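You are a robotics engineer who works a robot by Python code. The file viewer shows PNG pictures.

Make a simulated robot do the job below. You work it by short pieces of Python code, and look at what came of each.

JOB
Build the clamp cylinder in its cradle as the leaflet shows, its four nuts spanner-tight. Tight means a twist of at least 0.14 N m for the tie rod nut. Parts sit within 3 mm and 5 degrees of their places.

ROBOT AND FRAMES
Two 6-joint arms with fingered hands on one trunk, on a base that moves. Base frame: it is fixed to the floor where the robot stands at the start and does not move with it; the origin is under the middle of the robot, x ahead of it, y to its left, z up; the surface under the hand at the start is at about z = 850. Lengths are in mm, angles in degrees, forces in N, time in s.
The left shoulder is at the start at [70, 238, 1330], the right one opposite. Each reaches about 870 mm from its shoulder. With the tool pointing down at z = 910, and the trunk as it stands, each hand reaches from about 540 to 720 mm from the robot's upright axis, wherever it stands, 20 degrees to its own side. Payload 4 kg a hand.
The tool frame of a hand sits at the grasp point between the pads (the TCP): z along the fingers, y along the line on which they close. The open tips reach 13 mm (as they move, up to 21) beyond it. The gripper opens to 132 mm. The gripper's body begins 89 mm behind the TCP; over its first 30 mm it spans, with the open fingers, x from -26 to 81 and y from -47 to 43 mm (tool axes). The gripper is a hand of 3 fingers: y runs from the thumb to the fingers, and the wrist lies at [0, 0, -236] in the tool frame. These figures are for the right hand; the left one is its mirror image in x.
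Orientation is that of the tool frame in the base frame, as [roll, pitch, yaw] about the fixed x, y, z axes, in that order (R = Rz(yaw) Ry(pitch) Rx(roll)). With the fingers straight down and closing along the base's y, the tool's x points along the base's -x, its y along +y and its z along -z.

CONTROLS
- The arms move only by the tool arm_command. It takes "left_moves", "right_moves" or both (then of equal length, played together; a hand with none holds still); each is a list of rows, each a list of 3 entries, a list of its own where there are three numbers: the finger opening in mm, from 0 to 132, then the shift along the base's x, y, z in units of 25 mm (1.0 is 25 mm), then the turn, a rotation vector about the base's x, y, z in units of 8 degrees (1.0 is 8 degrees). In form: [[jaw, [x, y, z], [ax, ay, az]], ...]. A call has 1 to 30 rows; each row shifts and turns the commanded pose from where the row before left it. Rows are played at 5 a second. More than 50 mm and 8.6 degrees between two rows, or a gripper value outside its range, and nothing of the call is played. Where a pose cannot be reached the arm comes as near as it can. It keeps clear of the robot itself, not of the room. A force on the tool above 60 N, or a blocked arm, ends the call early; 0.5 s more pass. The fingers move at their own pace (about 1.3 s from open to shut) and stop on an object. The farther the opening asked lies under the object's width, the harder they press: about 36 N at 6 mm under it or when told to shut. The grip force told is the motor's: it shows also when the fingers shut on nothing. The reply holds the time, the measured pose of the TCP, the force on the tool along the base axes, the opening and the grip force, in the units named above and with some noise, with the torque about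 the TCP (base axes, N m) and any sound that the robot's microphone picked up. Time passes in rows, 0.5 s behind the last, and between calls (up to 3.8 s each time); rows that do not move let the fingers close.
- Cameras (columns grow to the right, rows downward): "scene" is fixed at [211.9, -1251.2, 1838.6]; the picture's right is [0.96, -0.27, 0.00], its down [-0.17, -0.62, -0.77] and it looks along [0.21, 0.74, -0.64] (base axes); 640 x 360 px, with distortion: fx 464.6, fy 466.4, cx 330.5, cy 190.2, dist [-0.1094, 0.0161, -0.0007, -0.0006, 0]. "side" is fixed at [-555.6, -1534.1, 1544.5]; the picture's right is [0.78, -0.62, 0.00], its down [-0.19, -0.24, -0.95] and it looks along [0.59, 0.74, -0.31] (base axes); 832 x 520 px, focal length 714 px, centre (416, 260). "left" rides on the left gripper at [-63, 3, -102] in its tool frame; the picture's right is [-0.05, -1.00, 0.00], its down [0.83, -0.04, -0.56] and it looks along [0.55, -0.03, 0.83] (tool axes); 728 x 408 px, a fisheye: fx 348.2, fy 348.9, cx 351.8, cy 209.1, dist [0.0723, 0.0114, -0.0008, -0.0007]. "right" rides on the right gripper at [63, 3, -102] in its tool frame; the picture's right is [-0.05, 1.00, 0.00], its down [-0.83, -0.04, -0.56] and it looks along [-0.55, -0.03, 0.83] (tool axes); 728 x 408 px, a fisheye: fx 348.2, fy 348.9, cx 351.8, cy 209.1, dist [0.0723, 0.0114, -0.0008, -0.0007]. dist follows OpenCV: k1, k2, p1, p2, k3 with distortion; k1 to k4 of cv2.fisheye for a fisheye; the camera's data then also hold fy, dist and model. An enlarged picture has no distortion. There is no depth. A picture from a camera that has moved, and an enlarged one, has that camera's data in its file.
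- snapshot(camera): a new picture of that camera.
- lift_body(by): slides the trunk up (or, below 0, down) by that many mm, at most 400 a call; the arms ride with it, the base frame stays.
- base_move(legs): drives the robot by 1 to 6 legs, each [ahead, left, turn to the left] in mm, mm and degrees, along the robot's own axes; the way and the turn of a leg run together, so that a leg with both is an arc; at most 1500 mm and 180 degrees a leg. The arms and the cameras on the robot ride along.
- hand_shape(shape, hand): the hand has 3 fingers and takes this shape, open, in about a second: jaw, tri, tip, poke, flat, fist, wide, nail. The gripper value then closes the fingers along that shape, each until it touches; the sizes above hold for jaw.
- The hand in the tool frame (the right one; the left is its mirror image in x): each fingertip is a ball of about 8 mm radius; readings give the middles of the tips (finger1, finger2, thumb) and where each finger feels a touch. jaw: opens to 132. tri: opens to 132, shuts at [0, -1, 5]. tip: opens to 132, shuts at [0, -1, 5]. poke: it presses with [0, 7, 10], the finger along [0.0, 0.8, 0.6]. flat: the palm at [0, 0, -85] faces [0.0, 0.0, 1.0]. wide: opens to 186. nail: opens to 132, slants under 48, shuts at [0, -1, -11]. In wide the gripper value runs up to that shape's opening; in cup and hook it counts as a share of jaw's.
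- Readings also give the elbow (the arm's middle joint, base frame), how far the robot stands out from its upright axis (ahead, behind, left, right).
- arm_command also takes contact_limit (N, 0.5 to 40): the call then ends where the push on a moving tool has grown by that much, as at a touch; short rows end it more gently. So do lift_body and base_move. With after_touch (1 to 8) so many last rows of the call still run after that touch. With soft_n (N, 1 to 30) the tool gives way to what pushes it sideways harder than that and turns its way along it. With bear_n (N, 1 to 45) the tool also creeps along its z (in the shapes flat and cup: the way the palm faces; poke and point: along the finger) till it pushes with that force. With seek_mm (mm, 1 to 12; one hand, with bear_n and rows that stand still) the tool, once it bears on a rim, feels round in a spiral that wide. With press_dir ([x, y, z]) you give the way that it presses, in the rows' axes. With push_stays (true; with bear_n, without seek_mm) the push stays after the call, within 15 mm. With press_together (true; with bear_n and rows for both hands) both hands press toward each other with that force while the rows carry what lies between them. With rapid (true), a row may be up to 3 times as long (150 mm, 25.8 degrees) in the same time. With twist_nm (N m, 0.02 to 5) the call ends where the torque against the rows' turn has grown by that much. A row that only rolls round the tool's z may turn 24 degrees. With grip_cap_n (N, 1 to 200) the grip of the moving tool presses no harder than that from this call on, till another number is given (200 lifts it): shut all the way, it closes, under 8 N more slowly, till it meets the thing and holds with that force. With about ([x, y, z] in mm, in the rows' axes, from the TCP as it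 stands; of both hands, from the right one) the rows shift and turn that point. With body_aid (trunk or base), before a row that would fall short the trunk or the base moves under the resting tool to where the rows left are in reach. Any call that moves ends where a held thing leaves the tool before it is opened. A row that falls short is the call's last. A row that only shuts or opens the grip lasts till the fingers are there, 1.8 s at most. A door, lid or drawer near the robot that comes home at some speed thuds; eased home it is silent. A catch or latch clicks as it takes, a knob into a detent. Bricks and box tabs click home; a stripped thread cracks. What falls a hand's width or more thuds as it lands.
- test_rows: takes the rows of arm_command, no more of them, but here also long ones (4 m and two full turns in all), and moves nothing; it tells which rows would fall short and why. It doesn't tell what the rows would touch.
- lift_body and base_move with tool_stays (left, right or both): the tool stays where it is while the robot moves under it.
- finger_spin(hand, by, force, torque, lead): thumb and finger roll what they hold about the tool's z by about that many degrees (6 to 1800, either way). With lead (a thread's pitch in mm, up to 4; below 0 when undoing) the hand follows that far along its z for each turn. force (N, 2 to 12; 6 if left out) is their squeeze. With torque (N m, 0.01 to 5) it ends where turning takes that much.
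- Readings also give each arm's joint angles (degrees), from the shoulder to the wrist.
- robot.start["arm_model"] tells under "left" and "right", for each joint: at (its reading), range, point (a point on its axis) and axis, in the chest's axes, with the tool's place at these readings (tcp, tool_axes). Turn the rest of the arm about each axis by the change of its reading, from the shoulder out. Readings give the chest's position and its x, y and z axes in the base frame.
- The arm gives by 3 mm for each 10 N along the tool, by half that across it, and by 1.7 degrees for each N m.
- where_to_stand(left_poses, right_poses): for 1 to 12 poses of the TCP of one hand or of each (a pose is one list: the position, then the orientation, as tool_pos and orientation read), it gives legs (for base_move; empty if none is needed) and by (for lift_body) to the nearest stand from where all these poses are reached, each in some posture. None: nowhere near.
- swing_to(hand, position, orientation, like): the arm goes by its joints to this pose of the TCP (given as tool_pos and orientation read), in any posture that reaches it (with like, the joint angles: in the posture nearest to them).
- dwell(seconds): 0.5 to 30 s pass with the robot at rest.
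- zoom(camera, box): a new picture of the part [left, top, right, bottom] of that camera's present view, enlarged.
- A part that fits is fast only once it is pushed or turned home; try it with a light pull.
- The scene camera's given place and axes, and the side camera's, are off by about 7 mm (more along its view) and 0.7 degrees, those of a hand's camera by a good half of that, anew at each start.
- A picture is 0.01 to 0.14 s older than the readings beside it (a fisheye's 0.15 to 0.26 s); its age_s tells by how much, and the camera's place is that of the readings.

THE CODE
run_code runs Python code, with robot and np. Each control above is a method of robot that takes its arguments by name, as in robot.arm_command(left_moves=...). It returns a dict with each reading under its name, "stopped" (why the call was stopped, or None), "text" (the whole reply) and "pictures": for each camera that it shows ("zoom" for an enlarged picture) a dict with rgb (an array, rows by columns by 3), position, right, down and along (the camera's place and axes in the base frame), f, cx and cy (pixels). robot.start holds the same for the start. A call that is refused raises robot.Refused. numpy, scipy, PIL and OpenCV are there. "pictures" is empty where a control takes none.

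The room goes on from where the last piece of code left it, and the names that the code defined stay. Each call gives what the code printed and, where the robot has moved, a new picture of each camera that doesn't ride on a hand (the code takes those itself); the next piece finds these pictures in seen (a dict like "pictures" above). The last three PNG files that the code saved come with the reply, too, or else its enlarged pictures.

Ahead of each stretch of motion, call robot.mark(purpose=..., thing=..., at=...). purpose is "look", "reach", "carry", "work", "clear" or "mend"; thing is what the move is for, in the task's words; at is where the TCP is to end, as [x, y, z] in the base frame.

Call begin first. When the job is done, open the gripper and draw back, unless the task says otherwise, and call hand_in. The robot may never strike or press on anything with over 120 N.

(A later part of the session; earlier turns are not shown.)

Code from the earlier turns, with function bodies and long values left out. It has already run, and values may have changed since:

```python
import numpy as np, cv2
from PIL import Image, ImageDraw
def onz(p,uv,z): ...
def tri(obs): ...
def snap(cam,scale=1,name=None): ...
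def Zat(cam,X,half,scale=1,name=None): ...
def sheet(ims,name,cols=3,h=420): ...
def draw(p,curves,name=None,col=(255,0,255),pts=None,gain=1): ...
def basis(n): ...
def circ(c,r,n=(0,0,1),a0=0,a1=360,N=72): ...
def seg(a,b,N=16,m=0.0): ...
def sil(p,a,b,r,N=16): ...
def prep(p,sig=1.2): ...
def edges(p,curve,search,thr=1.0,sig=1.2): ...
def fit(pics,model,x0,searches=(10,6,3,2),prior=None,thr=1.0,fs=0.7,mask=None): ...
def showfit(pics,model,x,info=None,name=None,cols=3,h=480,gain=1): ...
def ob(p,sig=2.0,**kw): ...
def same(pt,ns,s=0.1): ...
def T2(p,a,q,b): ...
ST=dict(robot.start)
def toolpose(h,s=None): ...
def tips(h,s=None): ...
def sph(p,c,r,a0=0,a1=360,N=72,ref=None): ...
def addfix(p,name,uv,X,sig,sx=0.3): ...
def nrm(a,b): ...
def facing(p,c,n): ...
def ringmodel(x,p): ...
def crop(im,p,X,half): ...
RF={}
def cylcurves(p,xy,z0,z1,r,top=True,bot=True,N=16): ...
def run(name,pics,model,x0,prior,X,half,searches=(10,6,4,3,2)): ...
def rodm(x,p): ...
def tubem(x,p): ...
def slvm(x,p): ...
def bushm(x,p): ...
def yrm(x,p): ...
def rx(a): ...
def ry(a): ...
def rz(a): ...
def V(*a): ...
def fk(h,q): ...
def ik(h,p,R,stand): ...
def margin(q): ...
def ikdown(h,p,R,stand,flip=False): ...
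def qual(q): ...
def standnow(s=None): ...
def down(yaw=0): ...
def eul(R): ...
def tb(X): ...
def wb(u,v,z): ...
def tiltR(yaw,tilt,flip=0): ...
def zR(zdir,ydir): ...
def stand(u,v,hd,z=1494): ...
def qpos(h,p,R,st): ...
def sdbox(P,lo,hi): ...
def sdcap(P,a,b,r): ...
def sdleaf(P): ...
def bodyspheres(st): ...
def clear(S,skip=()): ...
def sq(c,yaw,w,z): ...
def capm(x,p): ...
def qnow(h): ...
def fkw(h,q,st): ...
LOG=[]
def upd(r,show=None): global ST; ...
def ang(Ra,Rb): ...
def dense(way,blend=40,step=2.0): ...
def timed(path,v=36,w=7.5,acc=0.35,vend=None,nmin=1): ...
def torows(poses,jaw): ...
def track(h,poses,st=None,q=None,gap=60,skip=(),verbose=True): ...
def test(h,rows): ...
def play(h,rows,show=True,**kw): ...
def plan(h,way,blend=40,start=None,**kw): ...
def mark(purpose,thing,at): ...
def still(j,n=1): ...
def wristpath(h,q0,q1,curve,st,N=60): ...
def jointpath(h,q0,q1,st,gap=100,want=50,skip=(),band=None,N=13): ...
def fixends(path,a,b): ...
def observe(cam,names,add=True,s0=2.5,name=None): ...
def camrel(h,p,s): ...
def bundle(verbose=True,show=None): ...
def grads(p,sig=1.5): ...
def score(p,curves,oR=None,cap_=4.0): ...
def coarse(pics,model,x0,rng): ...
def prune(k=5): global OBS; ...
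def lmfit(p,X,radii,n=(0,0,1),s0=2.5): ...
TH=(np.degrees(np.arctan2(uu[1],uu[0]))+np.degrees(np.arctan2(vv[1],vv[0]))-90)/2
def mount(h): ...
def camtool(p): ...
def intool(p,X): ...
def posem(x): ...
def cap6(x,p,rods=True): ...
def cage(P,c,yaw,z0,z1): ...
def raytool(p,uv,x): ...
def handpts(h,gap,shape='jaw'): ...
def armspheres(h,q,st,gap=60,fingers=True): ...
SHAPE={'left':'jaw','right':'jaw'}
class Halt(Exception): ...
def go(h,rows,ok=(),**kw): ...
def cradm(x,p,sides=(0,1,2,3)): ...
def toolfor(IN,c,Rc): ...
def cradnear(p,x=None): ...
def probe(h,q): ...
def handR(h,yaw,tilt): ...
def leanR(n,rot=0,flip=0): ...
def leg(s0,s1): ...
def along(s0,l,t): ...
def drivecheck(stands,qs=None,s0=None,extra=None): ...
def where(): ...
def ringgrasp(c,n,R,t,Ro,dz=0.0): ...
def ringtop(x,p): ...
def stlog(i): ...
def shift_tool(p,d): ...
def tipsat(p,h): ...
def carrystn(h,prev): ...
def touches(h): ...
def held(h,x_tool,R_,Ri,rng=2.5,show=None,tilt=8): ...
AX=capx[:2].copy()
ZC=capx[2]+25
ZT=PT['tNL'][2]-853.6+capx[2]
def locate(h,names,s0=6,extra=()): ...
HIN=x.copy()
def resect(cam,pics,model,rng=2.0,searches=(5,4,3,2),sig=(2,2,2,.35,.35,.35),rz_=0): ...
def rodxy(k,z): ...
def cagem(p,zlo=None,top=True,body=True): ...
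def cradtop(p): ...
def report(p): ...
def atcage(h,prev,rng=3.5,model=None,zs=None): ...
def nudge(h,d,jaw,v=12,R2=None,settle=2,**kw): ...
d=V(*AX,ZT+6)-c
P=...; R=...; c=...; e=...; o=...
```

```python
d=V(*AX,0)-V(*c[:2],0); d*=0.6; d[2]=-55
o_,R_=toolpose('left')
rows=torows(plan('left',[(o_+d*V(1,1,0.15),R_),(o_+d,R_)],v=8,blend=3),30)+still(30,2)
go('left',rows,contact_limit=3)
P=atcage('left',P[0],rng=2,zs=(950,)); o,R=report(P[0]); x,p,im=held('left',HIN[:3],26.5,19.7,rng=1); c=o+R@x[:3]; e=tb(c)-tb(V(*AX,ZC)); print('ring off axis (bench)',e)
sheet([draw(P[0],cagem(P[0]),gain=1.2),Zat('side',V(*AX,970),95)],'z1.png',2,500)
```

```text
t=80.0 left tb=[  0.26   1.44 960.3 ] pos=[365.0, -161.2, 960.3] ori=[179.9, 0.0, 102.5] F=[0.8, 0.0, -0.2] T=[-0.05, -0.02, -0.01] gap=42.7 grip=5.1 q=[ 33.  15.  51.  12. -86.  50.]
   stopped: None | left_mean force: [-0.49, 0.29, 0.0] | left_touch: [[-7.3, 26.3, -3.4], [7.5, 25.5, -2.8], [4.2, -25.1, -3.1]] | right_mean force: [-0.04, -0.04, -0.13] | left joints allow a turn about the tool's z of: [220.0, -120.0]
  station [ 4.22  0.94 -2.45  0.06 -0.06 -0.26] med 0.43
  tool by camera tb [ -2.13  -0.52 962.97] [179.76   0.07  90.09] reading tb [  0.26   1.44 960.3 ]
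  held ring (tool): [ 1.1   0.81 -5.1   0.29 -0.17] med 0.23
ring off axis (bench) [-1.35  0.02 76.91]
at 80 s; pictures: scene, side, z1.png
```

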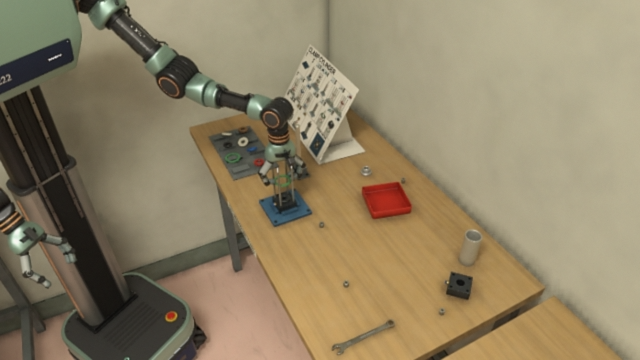

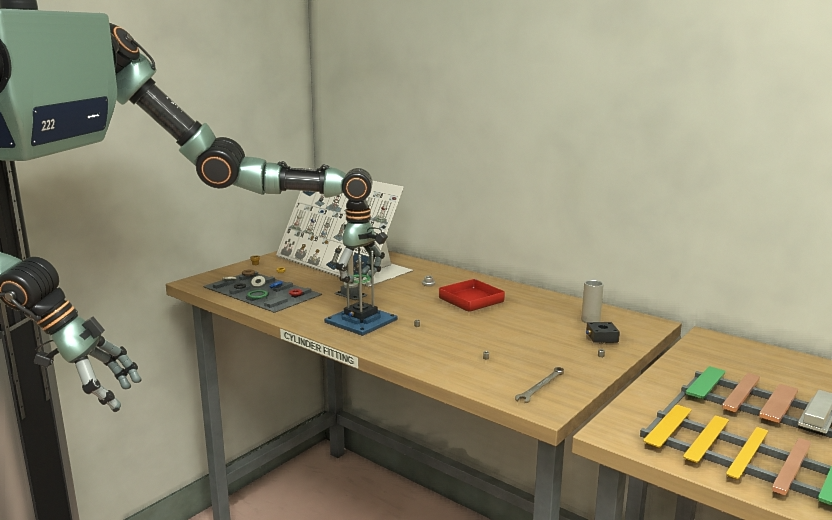

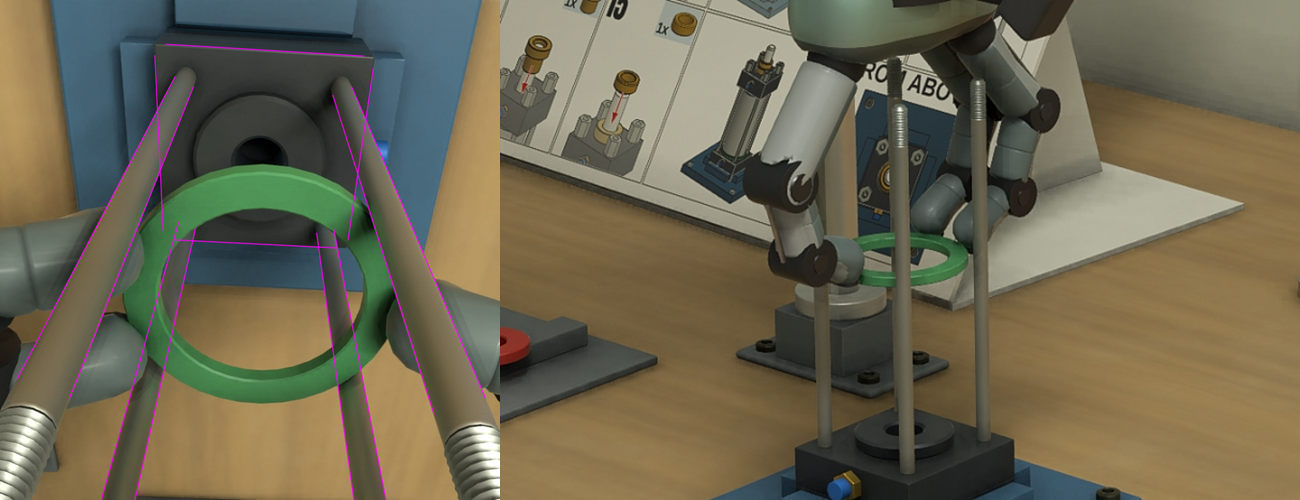

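```python
go('left',[[30.0,list(rz(TH)@V(0.5,0,-2)/25),[0,0,0]]]+still(30,2))
P=atcage('left',P[0],rng=2,zs=(950,)); o,R=report(P[0]); c=o+R@x[:3]; e=tb(c)-tb(V(*AX,ZC)); print('ring off axis (bench)',e)
mark('clear','green gasket',V(*AX,1060))
go('left',still(50,3))
sheet([Zat('left',V(*AX,893),38),Zat('side',V(*AX,895),30),Zat('scene',V(*AX,895),30)],'z1.png',3,400)
```

```text
t=80.8 left tb=[  1.3    1.52 957.6 ] pos=[366.0, -160.9, 957.6] ori=[179.9, 0.0, 102.5] F=[-0.1, -1.2, 0.2] T=[-0.01, -0.01, 0.07] gap=42.7 grip=4.8 q=[ 34.  15.  50.  12. -85.  50.]
   stopped: None | left_mean force: [-0.05, 0.19, 0.13] | left_touch: [[-6.8, 26.2, -3.2], [7.5, 25.9, -3.1], [3.8, -25.1, -4.0]] | right_mean force: [-0.21, 0.23, -0.04] | left joints allow a turn about the tool's z of: [220.0, -120.0]
  station [ 4.3   2.18 -4.04  0.11 -0.03 -0.17] med 0.38
  tool by camera tb [ -0.85  -0.43 961.97] [179.76   0.16  90.09] reading tb [  1.3    1.52 957.6 ]
ring off axis (bench) [-0.07  0.12 75.91]
t=82.0 left tb=[  1.14   1.25 957.7 ] pos=[365.9, -161.2, 957.7] ori=[179.9, 0.0, 102.5] F=[0.2, -0.1, -1.1] T=[-0.01, 0.01, -0.02] gap=50.1 grip=0.0 q=[ 34.  15.  50.  12. -85.  50.]
   stopped: None | left_mean force: [-0.21, -0.13, -0.26] | right_mean force: [-0.09, 0.04, -0.15] | left joints allow a turn about the tool's z of: [220.0, -120.0]
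at 82 s; pictures: scene, side, z1.png
```

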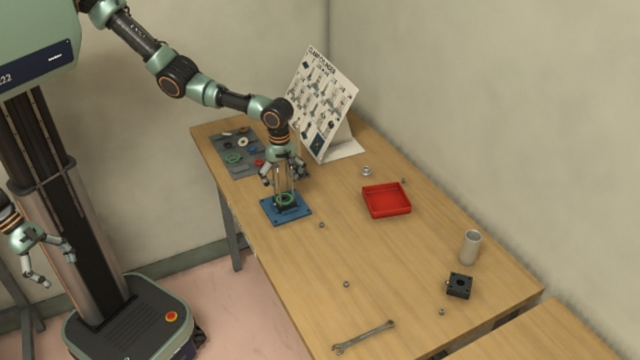

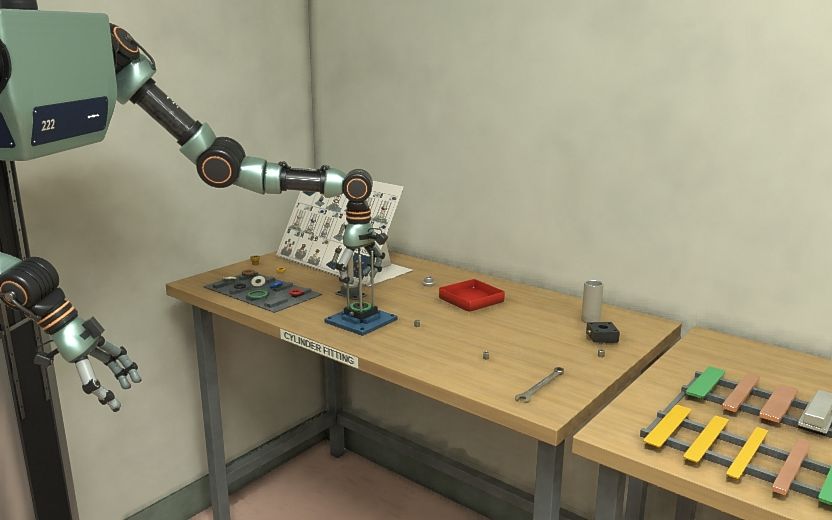

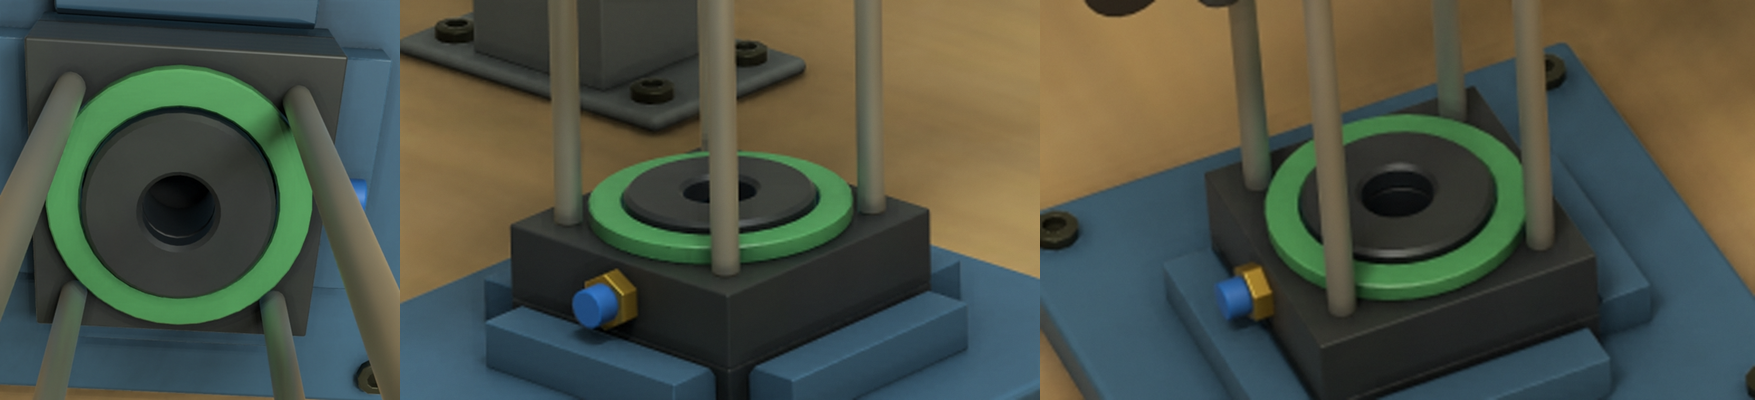

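```python
P_=[Zat('left',V(*AX,893),38),Zat('side',V(*AX,895),30),Zat('scene',V(*AX,895),30)]
xg,inf=fit(P_,ringmodel,V(*AX,ZC+3.2,0,0,26.5,19.7,3.2),searches=(5,3,2),prior=[1,1,1,2,2,.1,.1,.1]); print('gasket',tb(xg[:3])-tb(V(*AX,ZC)),xg[3:5],inf['med'])
def handpts(h,gap,shape='jaw'):
    s=1 if h=='right' else -1; S=[]
    for z in(-195,-160,-128): S.append((0,0,z,40,2))
    for y in(-20,20): S.append((0,y,-112,27,2))
    S.append((s*70,3,-110,24,3)); S.append((-s*36,0,-150,17,3)); S.append((-s*36,0,-172,17,3))
    K=np.array([(28,-90,11),(54+gap*.03,-48,11),(27.5+.315*gap,-19,10),(gap/2+8,5,8.5)])
    if shape=='nail' and gap<60: K=np.array([(28,-90,11),(56+gap*.15,-54,11),(gap/2+29,-25,10),(gap/2+8,-11,8.5)])
    for x,sg in((12,1),(-12,1),(0,-1)):
        for t in np.linspace(0,3,10):
            y,z,r=[np.interp(t,range(4),K[:,k]) for k in range(3)]; S.append((x,sg*y,z,r,4))
    return np.array(S,float)
SHAPE['left']='nail'
def nailgrasp(n,R,up=0.7):
    "TCP for nails on the rim of ring n, their undersides 'up' above its underside"
    x=RF[n]; nn=nrm(x[3],x[4]); return x[:3]-nn*(x[7]-up)-R@V(1.0,0.8,-2.6)
o,R=camtool(P[0]); RG=tiltR(-90,0,0); PG=nailgrasp('blk',RG); pre=PG+V(0,0,14)
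ps=plan('left',[(V(o[0],o[1],ZT+28),RG),(wb(-25,130,ZT+25),RG),(pre+rz(TH)@V(0,-20,45),RG),(pre,RG)],start=(o,R),blend=[14,60,30],v=34); track('left',ps,gap=50)
mark('reach','black bumper ring',PG)
go('left',torows(ps,[50,50,50,36,34,34])+still(34,2)); print(ST['left_fingertips'])
x,p,im=held('left',(1,0.8,11.4-2.3),17,7.5,rng=5,tilt=1)
o,R=camtool(p)
sheet([im,Zat('side',o,35),Zat('scene',o,35)],'z1.png',3,380)
```

```text
gasket [ 0.08 -0.12  4.06] [ 0.26 -0.01] 0.45501809999612153
  19 rows; q min [ -48.   15.   51.   12. -107.   50.] max [ 34.  71. 103.  62. -46.  73.] end [-41.  57.  89.  58. -48.  58.] margin 8.1 max step 8.8 clear (3, 'cage/finger')
t=86.9 left tb=[-54.41 407.1  878.8 ] pos=[223.8, 223.0, 878.8] ori=[-179.7, -0.1, 102.5] F=[-0.5, 0.5, 0.8] T=[-0.03, 0.0, -0.01] gap=33.7 grip=0.0 q=[-41.  56.  88.  58. -48.  57.]
   stopped: None | left_mean force: [-0.25, 0.11, -0.22] | right_mean force: [-0.08, 0.19, -0.03] | left joints allow a turn about the tool's z of: [230.0, -110.0]
[[-11.1, 24.5, -10.2], [12.7, 25.0, -10.9], [-0.2, -26.6, -11.6]]
  held ring (tool): [-0.09 -0.03 10.27 -0.18 -0.03] med 0.46
at 87 s; pictures: scene, side, z1.png
```

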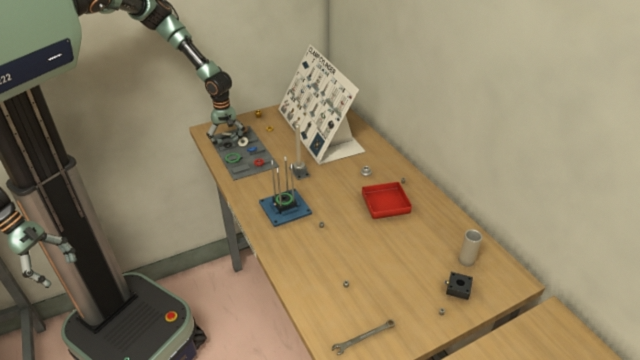

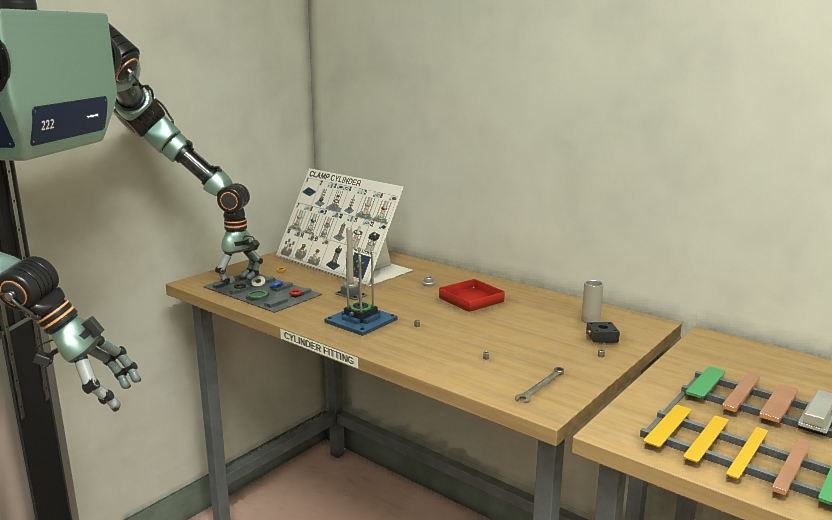

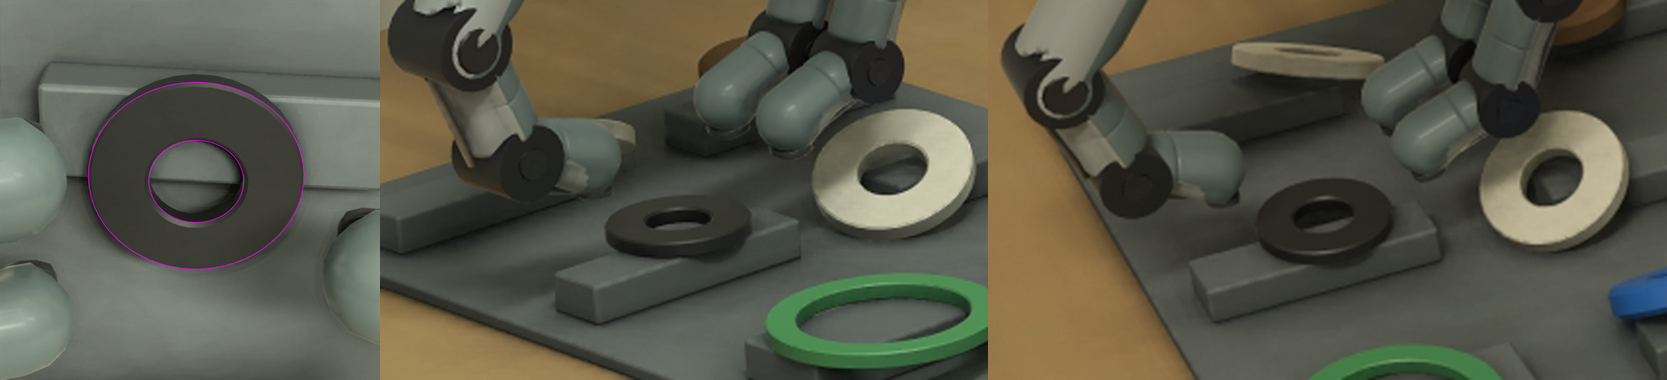

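```python
import time,inspect
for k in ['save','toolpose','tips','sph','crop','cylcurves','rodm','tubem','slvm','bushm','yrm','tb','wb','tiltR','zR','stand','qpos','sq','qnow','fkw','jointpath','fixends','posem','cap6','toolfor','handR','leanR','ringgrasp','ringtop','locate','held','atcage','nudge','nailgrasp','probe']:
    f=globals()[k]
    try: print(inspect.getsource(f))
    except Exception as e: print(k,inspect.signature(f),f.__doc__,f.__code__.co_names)
print({k:v for k,v in ST.items() if k!='text'})
```

```text
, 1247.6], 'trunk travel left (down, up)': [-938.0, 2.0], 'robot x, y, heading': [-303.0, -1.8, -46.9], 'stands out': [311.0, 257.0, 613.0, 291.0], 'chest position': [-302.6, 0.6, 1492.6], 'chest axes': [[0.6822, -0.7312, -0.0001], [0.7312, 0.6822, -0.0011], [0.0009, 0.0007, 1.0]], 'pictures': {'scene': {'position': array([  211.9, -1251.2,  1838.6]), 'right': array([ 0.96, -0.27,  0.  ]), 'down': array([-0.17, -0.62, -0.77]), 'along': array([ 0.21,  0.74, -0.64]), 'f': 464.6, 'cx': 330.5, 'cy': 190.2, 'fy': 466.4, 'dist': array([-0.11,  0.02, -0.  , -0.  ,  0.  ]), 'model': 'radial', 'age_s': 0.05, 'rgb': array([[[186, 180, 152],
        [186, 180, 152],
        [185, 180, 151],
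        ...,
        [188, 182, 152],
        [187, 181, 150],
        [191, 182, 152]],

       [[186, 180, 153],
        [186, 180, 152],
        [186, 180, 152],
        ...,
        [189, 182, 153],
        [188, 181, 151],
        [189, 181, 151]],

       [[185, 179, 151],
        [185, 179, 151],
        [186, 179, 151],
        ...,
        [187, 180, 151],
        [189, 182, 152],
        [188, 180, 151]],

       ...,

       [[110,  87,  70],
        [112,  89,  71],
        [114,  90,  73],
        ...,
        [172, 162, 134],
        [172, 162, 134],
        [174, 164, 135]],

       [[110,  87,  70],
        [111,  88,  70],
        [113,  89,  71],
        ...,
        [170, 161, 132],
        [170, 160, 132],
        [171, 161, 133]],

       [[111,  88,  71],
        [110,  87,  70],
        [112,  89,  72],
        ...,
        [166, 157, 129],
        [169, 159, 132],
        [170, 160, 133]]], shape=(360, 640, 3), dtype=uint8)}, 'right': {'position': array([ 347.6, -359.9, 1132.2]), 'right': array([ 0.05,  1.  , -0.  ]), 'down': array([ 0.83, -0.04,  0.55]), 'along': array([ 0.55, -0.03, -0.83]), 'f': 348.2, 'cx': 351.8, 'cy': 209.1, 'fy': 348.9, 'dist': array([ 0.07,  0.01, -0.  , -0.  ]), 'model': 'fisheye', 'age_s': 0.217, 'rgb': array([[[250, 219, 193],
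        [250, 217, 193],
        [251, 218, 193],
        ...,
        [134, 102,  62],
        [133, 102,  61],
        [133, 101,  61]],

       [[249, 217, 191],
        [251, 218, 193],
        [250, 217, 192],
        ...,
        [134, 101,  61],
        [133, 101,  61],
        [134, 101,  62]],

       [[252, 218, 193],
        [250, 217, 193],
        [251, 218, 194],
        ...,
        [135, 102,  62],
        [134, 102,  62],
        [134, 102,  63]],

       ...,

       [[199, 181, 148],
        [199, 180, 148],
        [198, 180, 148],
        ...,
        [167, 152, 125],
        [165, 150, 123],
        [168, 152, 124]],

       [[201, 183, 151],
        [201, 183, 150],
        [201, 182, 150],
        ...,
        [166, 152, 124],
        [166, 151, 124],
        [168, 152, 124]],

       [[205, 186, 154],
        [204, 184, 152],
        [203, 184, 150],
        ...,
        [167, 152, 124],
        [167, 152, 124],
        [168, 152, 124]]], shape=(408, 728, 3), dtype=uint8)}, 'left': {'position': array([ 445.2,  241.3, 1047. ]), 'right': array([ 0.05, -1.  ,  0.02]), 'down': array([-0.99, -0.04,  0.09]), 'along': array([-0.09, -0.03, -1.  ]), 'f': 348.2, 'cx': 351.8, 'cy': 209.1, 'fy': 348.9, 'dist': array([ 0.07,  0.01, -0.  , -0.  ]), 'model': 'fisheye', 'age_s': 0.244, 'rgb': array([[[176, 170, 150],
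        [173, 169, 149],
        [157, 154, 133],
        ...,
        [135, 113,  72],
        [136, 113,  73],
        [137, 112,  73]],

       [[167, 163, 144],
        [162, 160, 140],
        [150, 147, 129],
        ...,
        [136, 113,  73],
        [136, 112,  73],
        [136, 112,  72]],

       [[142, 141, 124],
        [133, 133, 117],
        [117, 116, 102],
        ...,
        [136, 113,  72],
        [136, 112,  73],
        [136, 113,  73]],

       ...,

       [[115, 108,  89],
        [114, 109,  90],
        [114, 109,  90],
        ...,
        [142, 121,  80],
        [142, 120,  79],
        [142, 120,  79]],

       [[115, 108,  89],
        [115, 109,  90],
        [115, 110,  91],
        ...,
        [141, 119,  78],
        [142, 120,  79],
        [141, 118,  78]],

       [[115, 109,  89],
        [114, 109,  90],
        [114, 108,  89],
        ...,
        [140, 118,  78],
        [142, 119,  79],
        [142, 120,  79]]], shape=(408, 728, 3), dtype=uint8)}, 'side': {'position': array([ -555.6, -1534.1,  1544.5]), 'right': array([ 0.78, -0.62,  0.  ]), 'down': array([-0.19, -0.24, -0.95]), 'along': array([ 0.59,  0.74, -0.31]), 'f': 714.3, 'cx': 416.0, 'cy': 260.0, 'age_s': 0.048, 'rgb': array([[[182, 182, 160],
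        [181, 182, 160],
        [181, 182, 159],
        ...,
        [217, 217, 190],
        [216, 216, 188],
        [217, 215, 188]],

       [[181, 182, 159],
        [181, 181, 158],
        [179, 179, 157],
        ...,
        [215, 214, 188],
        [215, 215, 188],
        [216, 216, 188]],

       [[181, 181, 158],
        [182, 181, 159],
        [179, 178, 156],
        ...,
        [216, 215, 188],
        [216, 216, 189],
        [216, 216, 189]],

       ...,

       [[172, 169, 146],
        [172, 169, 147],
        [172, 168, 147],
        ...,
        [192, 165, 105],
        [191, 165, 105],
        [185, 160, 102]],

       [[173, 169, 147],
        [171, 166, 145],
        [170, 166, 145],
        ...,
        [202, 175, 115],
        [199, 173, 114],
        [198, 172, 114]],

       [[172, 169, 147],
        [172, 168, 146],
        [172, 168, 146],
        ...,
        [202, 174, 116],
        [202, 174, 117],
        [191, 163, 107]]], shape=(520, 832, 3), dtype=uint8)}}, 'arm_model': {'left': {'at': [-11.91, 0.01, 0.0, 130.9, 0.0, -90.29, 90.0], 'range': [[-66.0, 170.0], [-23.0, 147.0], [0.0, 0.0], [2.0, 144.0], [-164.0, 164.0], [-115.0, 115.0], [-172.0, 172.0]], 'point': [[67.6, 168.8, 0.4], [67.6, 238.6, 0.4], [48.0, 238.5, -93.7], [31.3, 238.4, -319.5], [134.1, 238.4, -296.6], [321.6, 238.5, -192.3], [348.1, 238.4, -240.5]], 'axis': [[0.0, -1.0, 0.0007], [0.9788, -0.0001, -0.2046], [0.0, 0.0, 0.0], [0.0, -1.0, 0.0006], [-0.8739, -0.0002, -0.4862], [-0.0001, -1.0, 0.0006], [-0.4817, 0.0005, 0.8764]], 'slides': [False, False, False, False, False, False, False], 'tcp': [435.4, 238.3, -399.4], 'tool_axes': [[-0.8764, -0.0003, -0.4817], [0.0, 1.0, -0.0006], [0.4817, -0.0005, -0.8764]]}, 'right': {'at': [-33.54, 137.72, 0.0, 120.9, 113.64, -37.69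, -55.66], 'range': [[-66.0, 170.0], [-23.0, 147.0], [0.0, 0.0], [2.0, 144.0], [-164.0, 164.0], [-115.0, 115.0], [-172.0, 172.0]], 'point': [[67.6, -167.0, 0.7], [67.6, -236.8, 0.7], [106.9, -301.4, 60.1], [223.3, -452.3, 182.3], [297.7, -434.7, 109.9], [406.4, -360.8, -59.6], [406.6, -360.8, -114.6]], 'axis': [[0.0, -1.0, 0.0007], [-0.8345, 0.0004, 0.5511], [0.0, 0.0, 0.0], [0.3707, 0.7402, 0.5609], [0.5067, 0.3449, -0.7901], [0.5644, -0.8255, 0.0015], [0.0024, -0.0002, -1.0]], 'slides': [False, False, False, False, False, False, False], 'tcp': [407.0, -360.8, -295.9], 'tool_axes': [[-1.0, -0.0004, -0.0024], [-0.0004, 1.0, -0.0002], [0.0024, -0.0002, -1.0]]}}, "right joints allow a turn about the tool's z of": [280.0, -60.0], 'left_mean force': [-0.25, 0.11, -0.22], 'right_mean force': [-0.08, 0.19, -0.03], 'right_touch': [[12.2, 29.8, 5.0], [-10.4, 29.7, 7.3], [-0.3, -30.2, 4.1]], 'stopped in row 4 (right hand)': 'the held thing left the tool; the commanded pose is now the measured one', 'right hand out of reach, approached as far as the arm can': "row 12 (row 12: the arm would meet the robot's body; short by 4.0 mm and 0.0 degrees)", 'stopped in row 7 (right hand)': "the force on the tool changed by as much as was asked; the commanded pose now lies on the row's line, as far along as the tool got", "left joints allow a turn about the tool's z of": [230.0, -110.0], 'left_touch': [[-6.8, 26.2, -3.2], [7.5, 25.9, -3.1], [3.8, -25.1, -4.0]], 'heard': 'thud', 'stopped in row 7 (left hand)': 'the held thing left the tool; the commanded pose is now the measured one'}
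at 87 s; pictures: none, as the robot has not moved
```

```python
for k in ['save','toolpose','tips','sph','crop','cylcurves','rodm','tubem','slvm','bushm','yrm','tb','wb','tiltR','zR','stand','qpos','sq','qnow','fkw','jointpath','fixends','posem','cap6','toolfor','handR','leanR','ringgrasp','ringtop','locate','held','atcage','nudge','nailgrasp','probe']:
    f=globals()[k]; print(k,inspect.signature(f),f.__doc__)
a=snap('left',2,'a.png'); b=snap('scene',2,'b.png'); c=snap('side',1.5,'c.png')
print(x, ST['left_fingertips'], ST['left_finger_gap'], ST['left_shape'])
print(RF)
```

```text
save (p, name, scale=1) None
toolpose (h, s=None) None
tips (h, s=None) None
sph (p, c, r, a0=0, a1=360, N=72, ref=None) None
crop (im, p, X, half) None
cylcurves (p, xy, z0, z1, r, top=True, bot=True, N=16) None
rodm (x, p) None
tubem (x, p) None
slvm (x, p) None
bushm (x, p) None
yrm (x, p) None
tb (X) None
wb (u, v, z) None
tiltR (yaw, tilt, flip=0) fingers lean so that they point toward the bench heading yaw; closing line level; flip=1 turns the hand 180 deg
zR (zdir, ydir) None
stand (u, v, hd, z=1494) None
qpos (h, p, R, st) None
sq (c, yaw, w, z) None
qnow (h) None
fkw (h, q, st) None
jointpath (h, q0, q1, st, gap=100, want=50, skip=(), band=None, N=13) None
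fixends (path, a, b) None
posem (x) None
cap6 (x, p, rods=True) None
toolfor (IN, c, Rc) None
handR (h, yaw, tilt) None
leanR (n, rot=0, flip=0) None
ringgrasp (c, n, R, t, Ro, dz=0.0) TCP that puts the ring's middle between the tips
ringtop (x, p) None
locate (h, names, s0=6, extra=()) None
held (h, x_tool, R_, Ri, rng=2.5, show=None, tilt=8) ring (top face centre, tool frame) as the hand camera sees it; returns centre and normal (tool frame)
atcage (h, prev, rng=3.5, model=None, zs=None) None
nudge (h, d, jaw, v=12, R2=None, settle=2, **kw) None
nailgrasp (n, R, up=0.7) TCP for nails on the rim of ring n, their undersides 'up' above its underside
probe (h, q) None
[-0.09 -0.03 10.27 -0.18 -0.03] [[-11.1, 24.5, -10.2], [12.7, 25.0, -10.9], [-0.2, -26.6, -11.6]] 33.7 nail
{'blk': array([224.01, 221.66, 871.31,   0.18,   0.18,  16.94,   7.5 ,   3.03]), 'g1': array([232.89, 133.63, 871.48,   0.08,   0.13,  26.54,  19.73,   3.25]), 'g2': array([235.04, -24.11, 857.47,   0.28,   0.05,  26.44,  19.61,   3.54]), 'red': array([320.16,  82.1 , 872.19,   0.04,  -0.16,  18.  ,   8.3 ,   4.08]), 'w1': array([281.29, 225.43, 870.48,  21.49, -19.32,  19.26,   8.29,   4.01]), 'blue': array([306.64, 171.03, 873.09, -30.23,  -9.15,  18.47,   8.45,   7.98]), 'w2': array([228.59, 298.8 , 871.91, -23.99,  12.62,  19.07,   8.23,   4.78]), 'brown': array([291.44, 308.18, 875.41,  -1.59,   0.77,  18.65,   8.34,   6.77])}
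at 87 s; pictures: a.png, b.png, c.png
```

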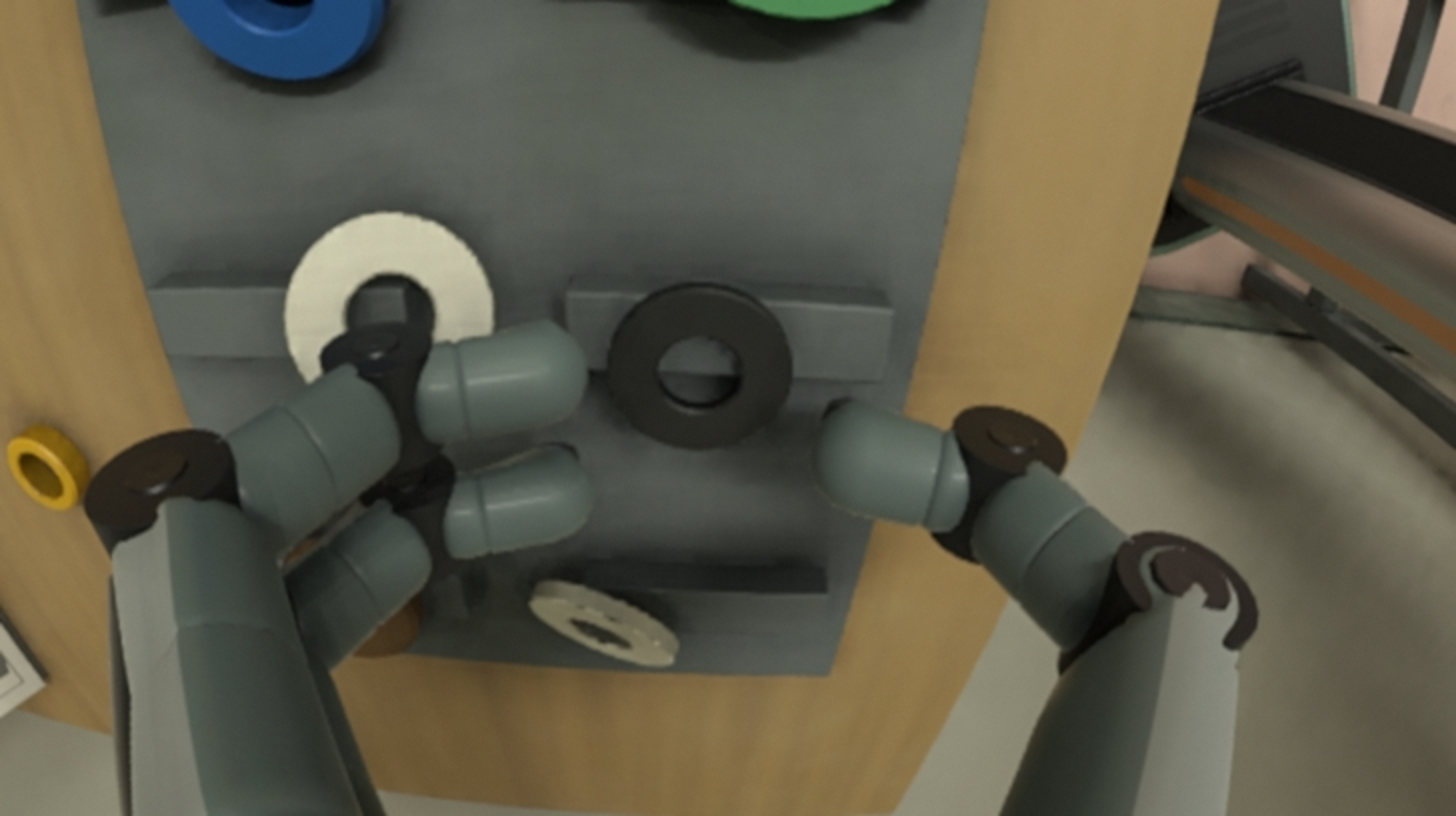

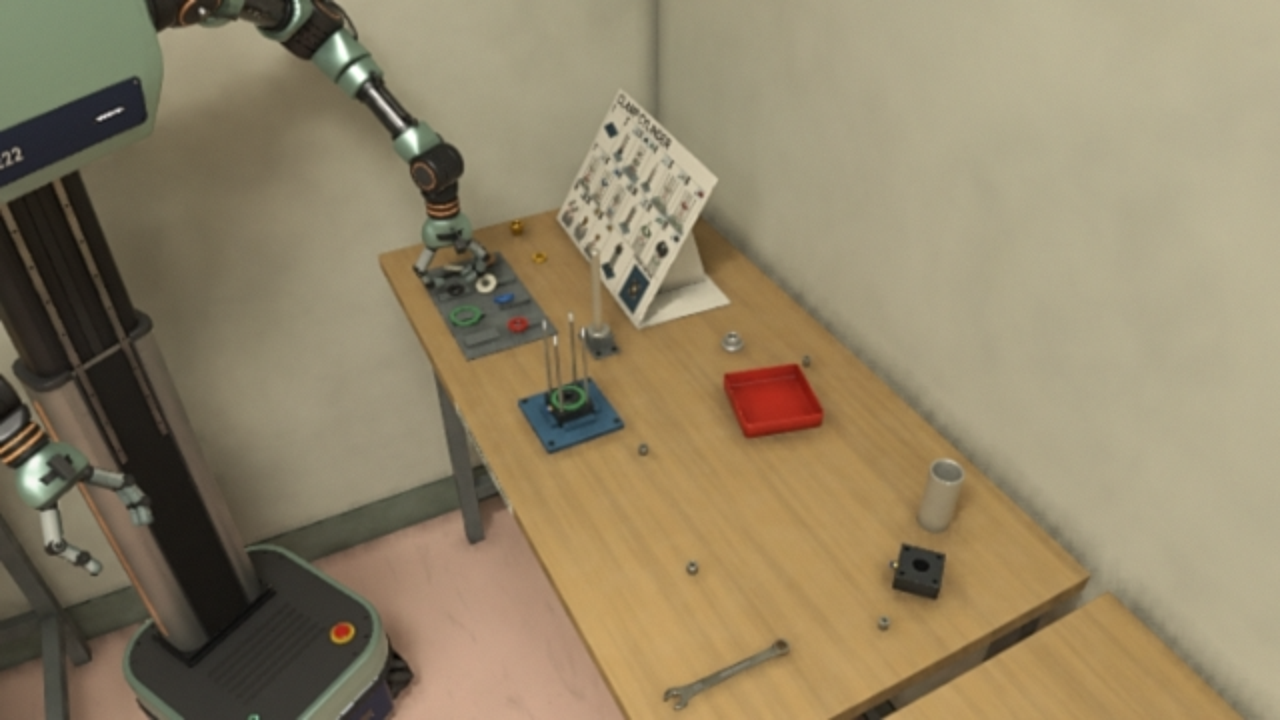

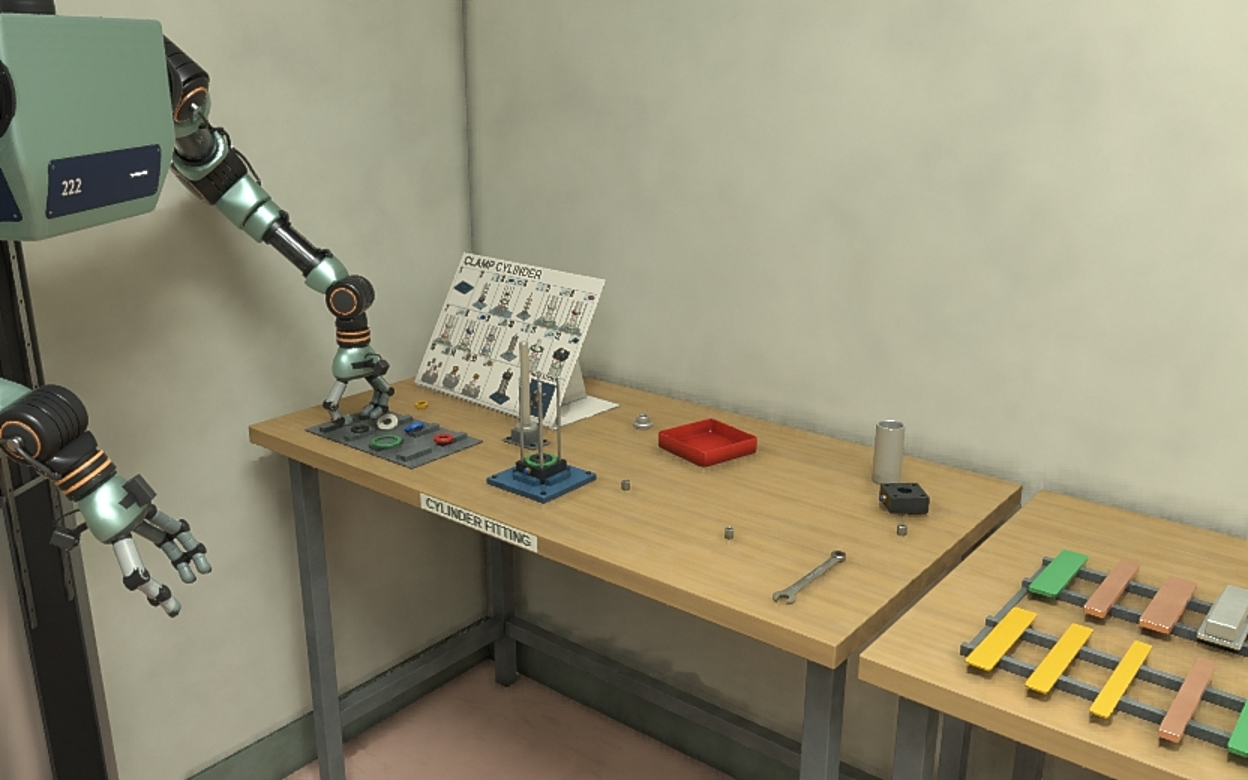

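```python
o,R=report(p)
A=Zat('side',o+V(0,0,20),70); B=Zat('scene',o+V(0,0,20),70)
cv=[t[None] for t in tipsat(p,'left')]+ringmodel(RF['w1'],A)[:2]+ringmodel(RF['blk'],A)[:2]
sheet([draw(A,cv),draw(B,cv)],'a.png',1,620)
print(A['rgb'].shape,B['rgb'].shape)
```

```text
tool by camera tb [-52.24 405.71 878.34] [-179.8    -0.03   89.9 ] reading tb [-54.41 407.1  878.8 ]
(520, 832, 3) (358, 640, 3)
at 87 s; pictures: a.png
```

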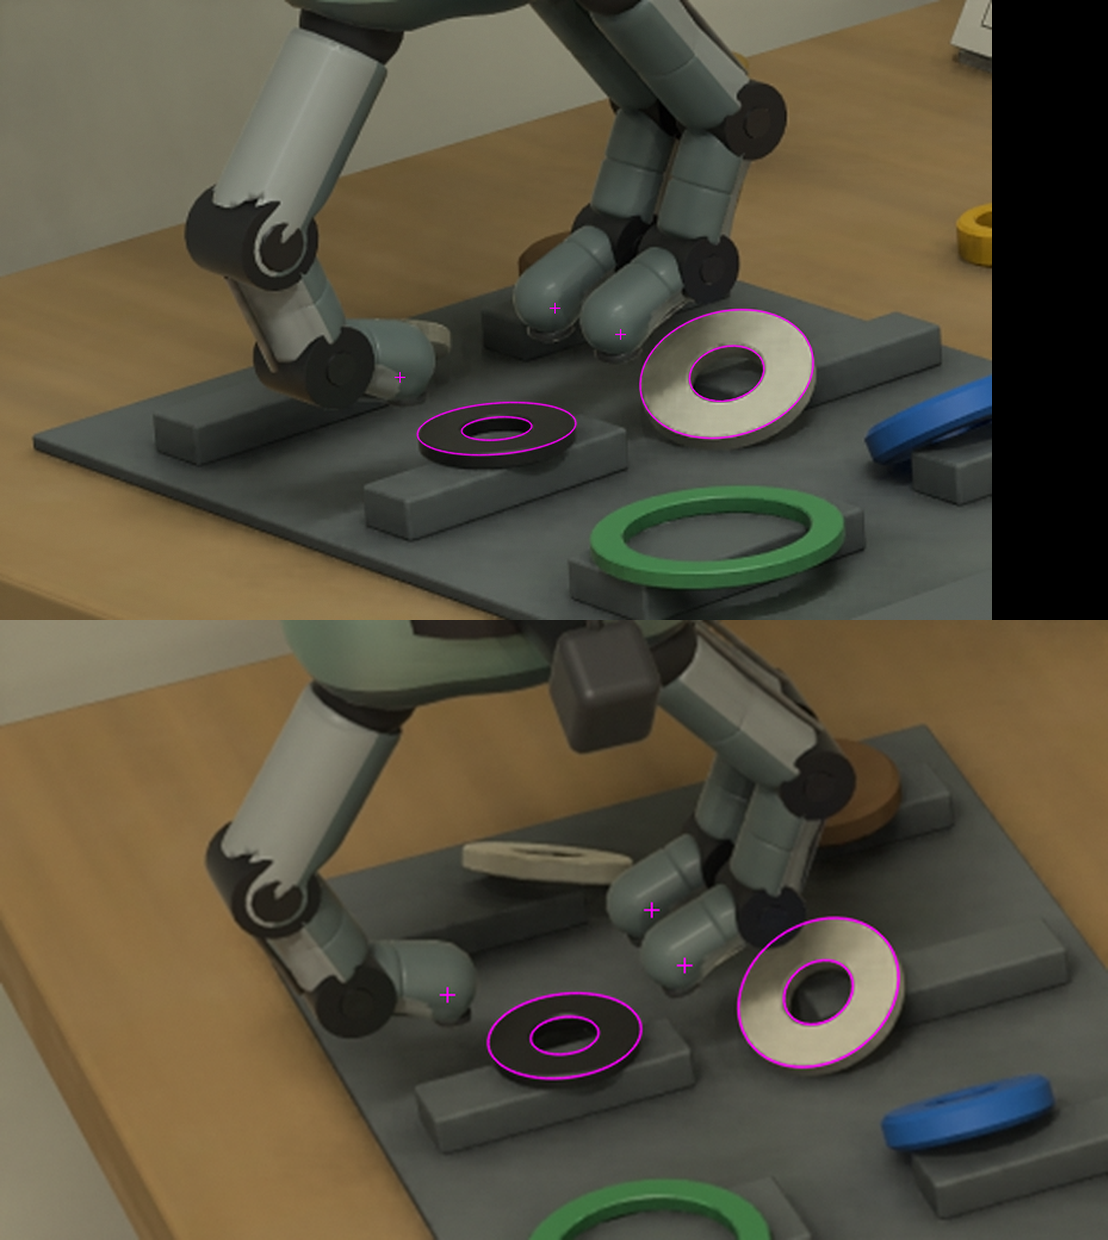

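```python
kA=620/520; kB=620/358
ot=V(*RF['blk'][:3])-R@x[:3]; print('tool',tb(ot))
for nm,ua,ub in(('f_dip',(712,268),(772,915-620)),('f_pip',(762,122),(822,783-620)),('t_dip',(340,370),(350,1003-620)),('t_pip',(280,248),(278,902-620))):
    X,e=tri([(A,np.array(ua)/kA),(B,np.array(ub)/kB)]); print(nm,tb(X),(X-ot)@R,e)
c=RF['w1']; rim=np.r_[circ(c[:3],c[5],nrm(c[3],c[4])),circ(c[:3],c[6],nrm(c[3],c[4])),circ(c[:3],14,nrm(c[3],c[4]))]
og=ot+R@V(-1.1,-.8,15.3); T=(rim-og)@R
print(np.round(T[:72:4],1))
```

```text
tool [-54.42 405.84 881.58]
f_dip [ -8.77 385.7  901.01] [-20.05  45.62 -19.6 ] [0.24 0.24]
f_pip [  6.34 384.16 931.7 ] [-21.55  60.62 -50.34] [0.48 0.48]
t_dip [-102.32  394.69  901.05] [-11.22 -47.94 -19.31] [0.57 0.57]
t_pip [-113.64  395.58  930.91] [-10.33 -59.37 -49.13] [0.12 0.12]
[[-13.8  74.8 -10.2]
 [ -7.4  75.  -12.4]
 [ -1.   73.1 -13.6]
 [  4.5  69.3 -13.6]
 [  8.6  63.9 -12.5]
 [ 10.7  57.8 -10.4]
 [ 10.4  51.7  -7.6]
 [  8.   46.3  -4.3]
 [  3.6  42.2  -1.1]
 [ -2.2  40.1   1.7]
 [ -8.6  40.1   3.8]
 [-15.   42.3   4.8]
 [-20.4  46.4   4.7]
 [-24.2  51.8   3.5]
 [-26.   58.    1.3]
 [-25.5  64.1  -1.6]
 [-22.8  69.4  -4.9]
 [-18.2  73.2  -8.1]]
at 87 s; pictures: none, as the robot has not moved
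```

```python
d=R@V(-1.0,-0.8,15.0)
mark('reach','black bumper',toolpose('left')[0]+d)
nudge('left',d,34,v=8,settle=2)
p=snap('left'); 
x,p,im=held('left',V(1,.8,-4.8),16.94,7.5,rng=2.5,tilt=0)
print(x); Image.fromarray(im).save('a.png')
```

```text
t=88.2 left tb=[-54.97 404.56 860.7 ] pos=[223.8, 220.4, 860.7] ori=[-179.7, 0.0, 102.6] F=[0.2, -0.5, 0.0] T=[0.0, 0.01, -0.01] gap=33.7 grip=0.0 q=[-37.  52.  85.  56. -50.  54.]
   stopped: None | left_mean force: [0.1, 0.06, 0.26] | right_mean force: [-0.36, -0.11, 0.24] | left joints allow a turn about the tool's z of: [220.0, -120.0]
<string>:134: RuntimeWarning: invalid value encountered in divide
<string>:134: RuntimeWarning: divide by zero encountered in divide
Traceback (most recent call last):
  File "code94", line 5, in <module>
    x,p,im=held('left',V(1,.8,-4.8),16.94,7.5,rng=2.5,tilt=0)
           ~~~~^^^^^^^^^^^^^^^^^^^^^^^^^^^^^^^^^^^^^^^^^^^^^^
  File "code62", line 9, in held
    x=coarse([p],m,V(*x_tool,0,0),{0:(rng,.5),1:(rng,.5),2:(2,1)}); x,inf=fit([p],m,x,searches=(10,6,3,2),prior=[5,5,5,tilt,tilt])
                                                                          ~~~^^^^^^^^^^^^^^^^^^^^^^^^^^^^^^^^^^^^^^^^^^^^^^^^^^^^^
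ValueError: Residuals are not finite in the initial point.
at 88 s; pictures: scene, side, 465_zoom.png
```

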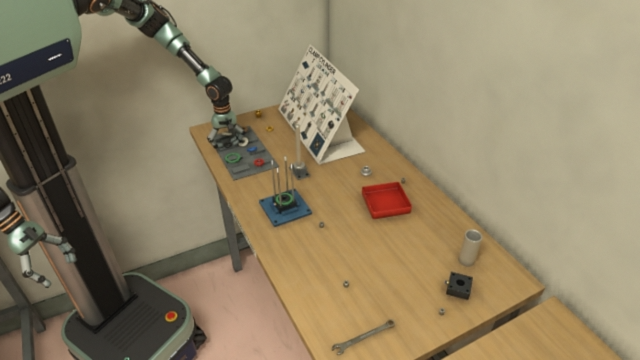

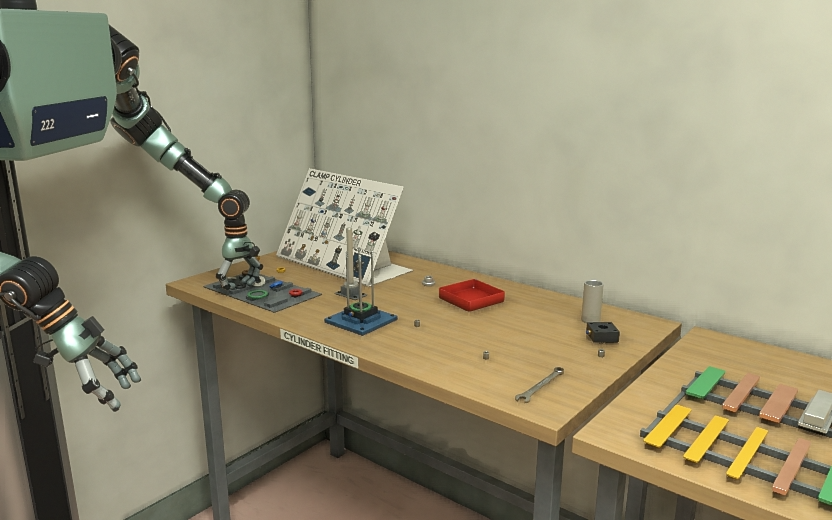

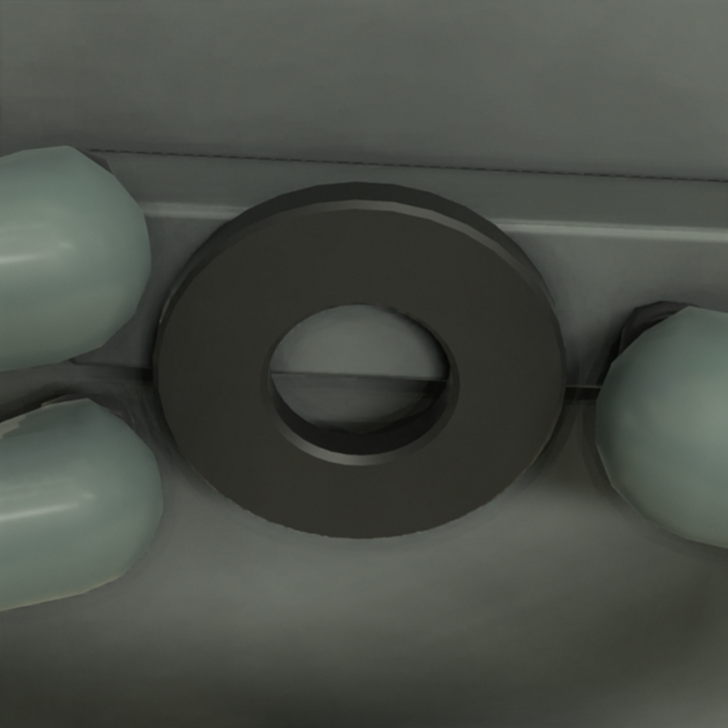

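```python
x,p,im=held('left',V(-.5,.8,-6.5),16.94,7.5,rng=2.5,tilt=0.5)
print(x); 
A=Zat('side',V(*RF['blk'][:3]),50)
sheet([im,A],'a.png',2,520)
for l in LOG[-4:]: print(l['t'],tb(l['left_tool_pos']))
print(ST['left_fingertips'])
```

```text
held ring (tool): [ 2.27  1.13 -5.99  0.    0.03] med 0.32
[ 2.27  1.13 -5.99  0.    0.03]
80.8 [  1.3    1.52 957.6 ]
82.0 [  1.14   1.25 957.7 ]
86.9 [-54.41 407.1  878.8 ]
88.2 [-54.97 404.56 860.7 ]
[[-11.1, 24.5, -10.2], [12.7, 25.0, -10.9], [-0.2, -26.6, -11.6]]
at 88 s; pictures: a.png
```

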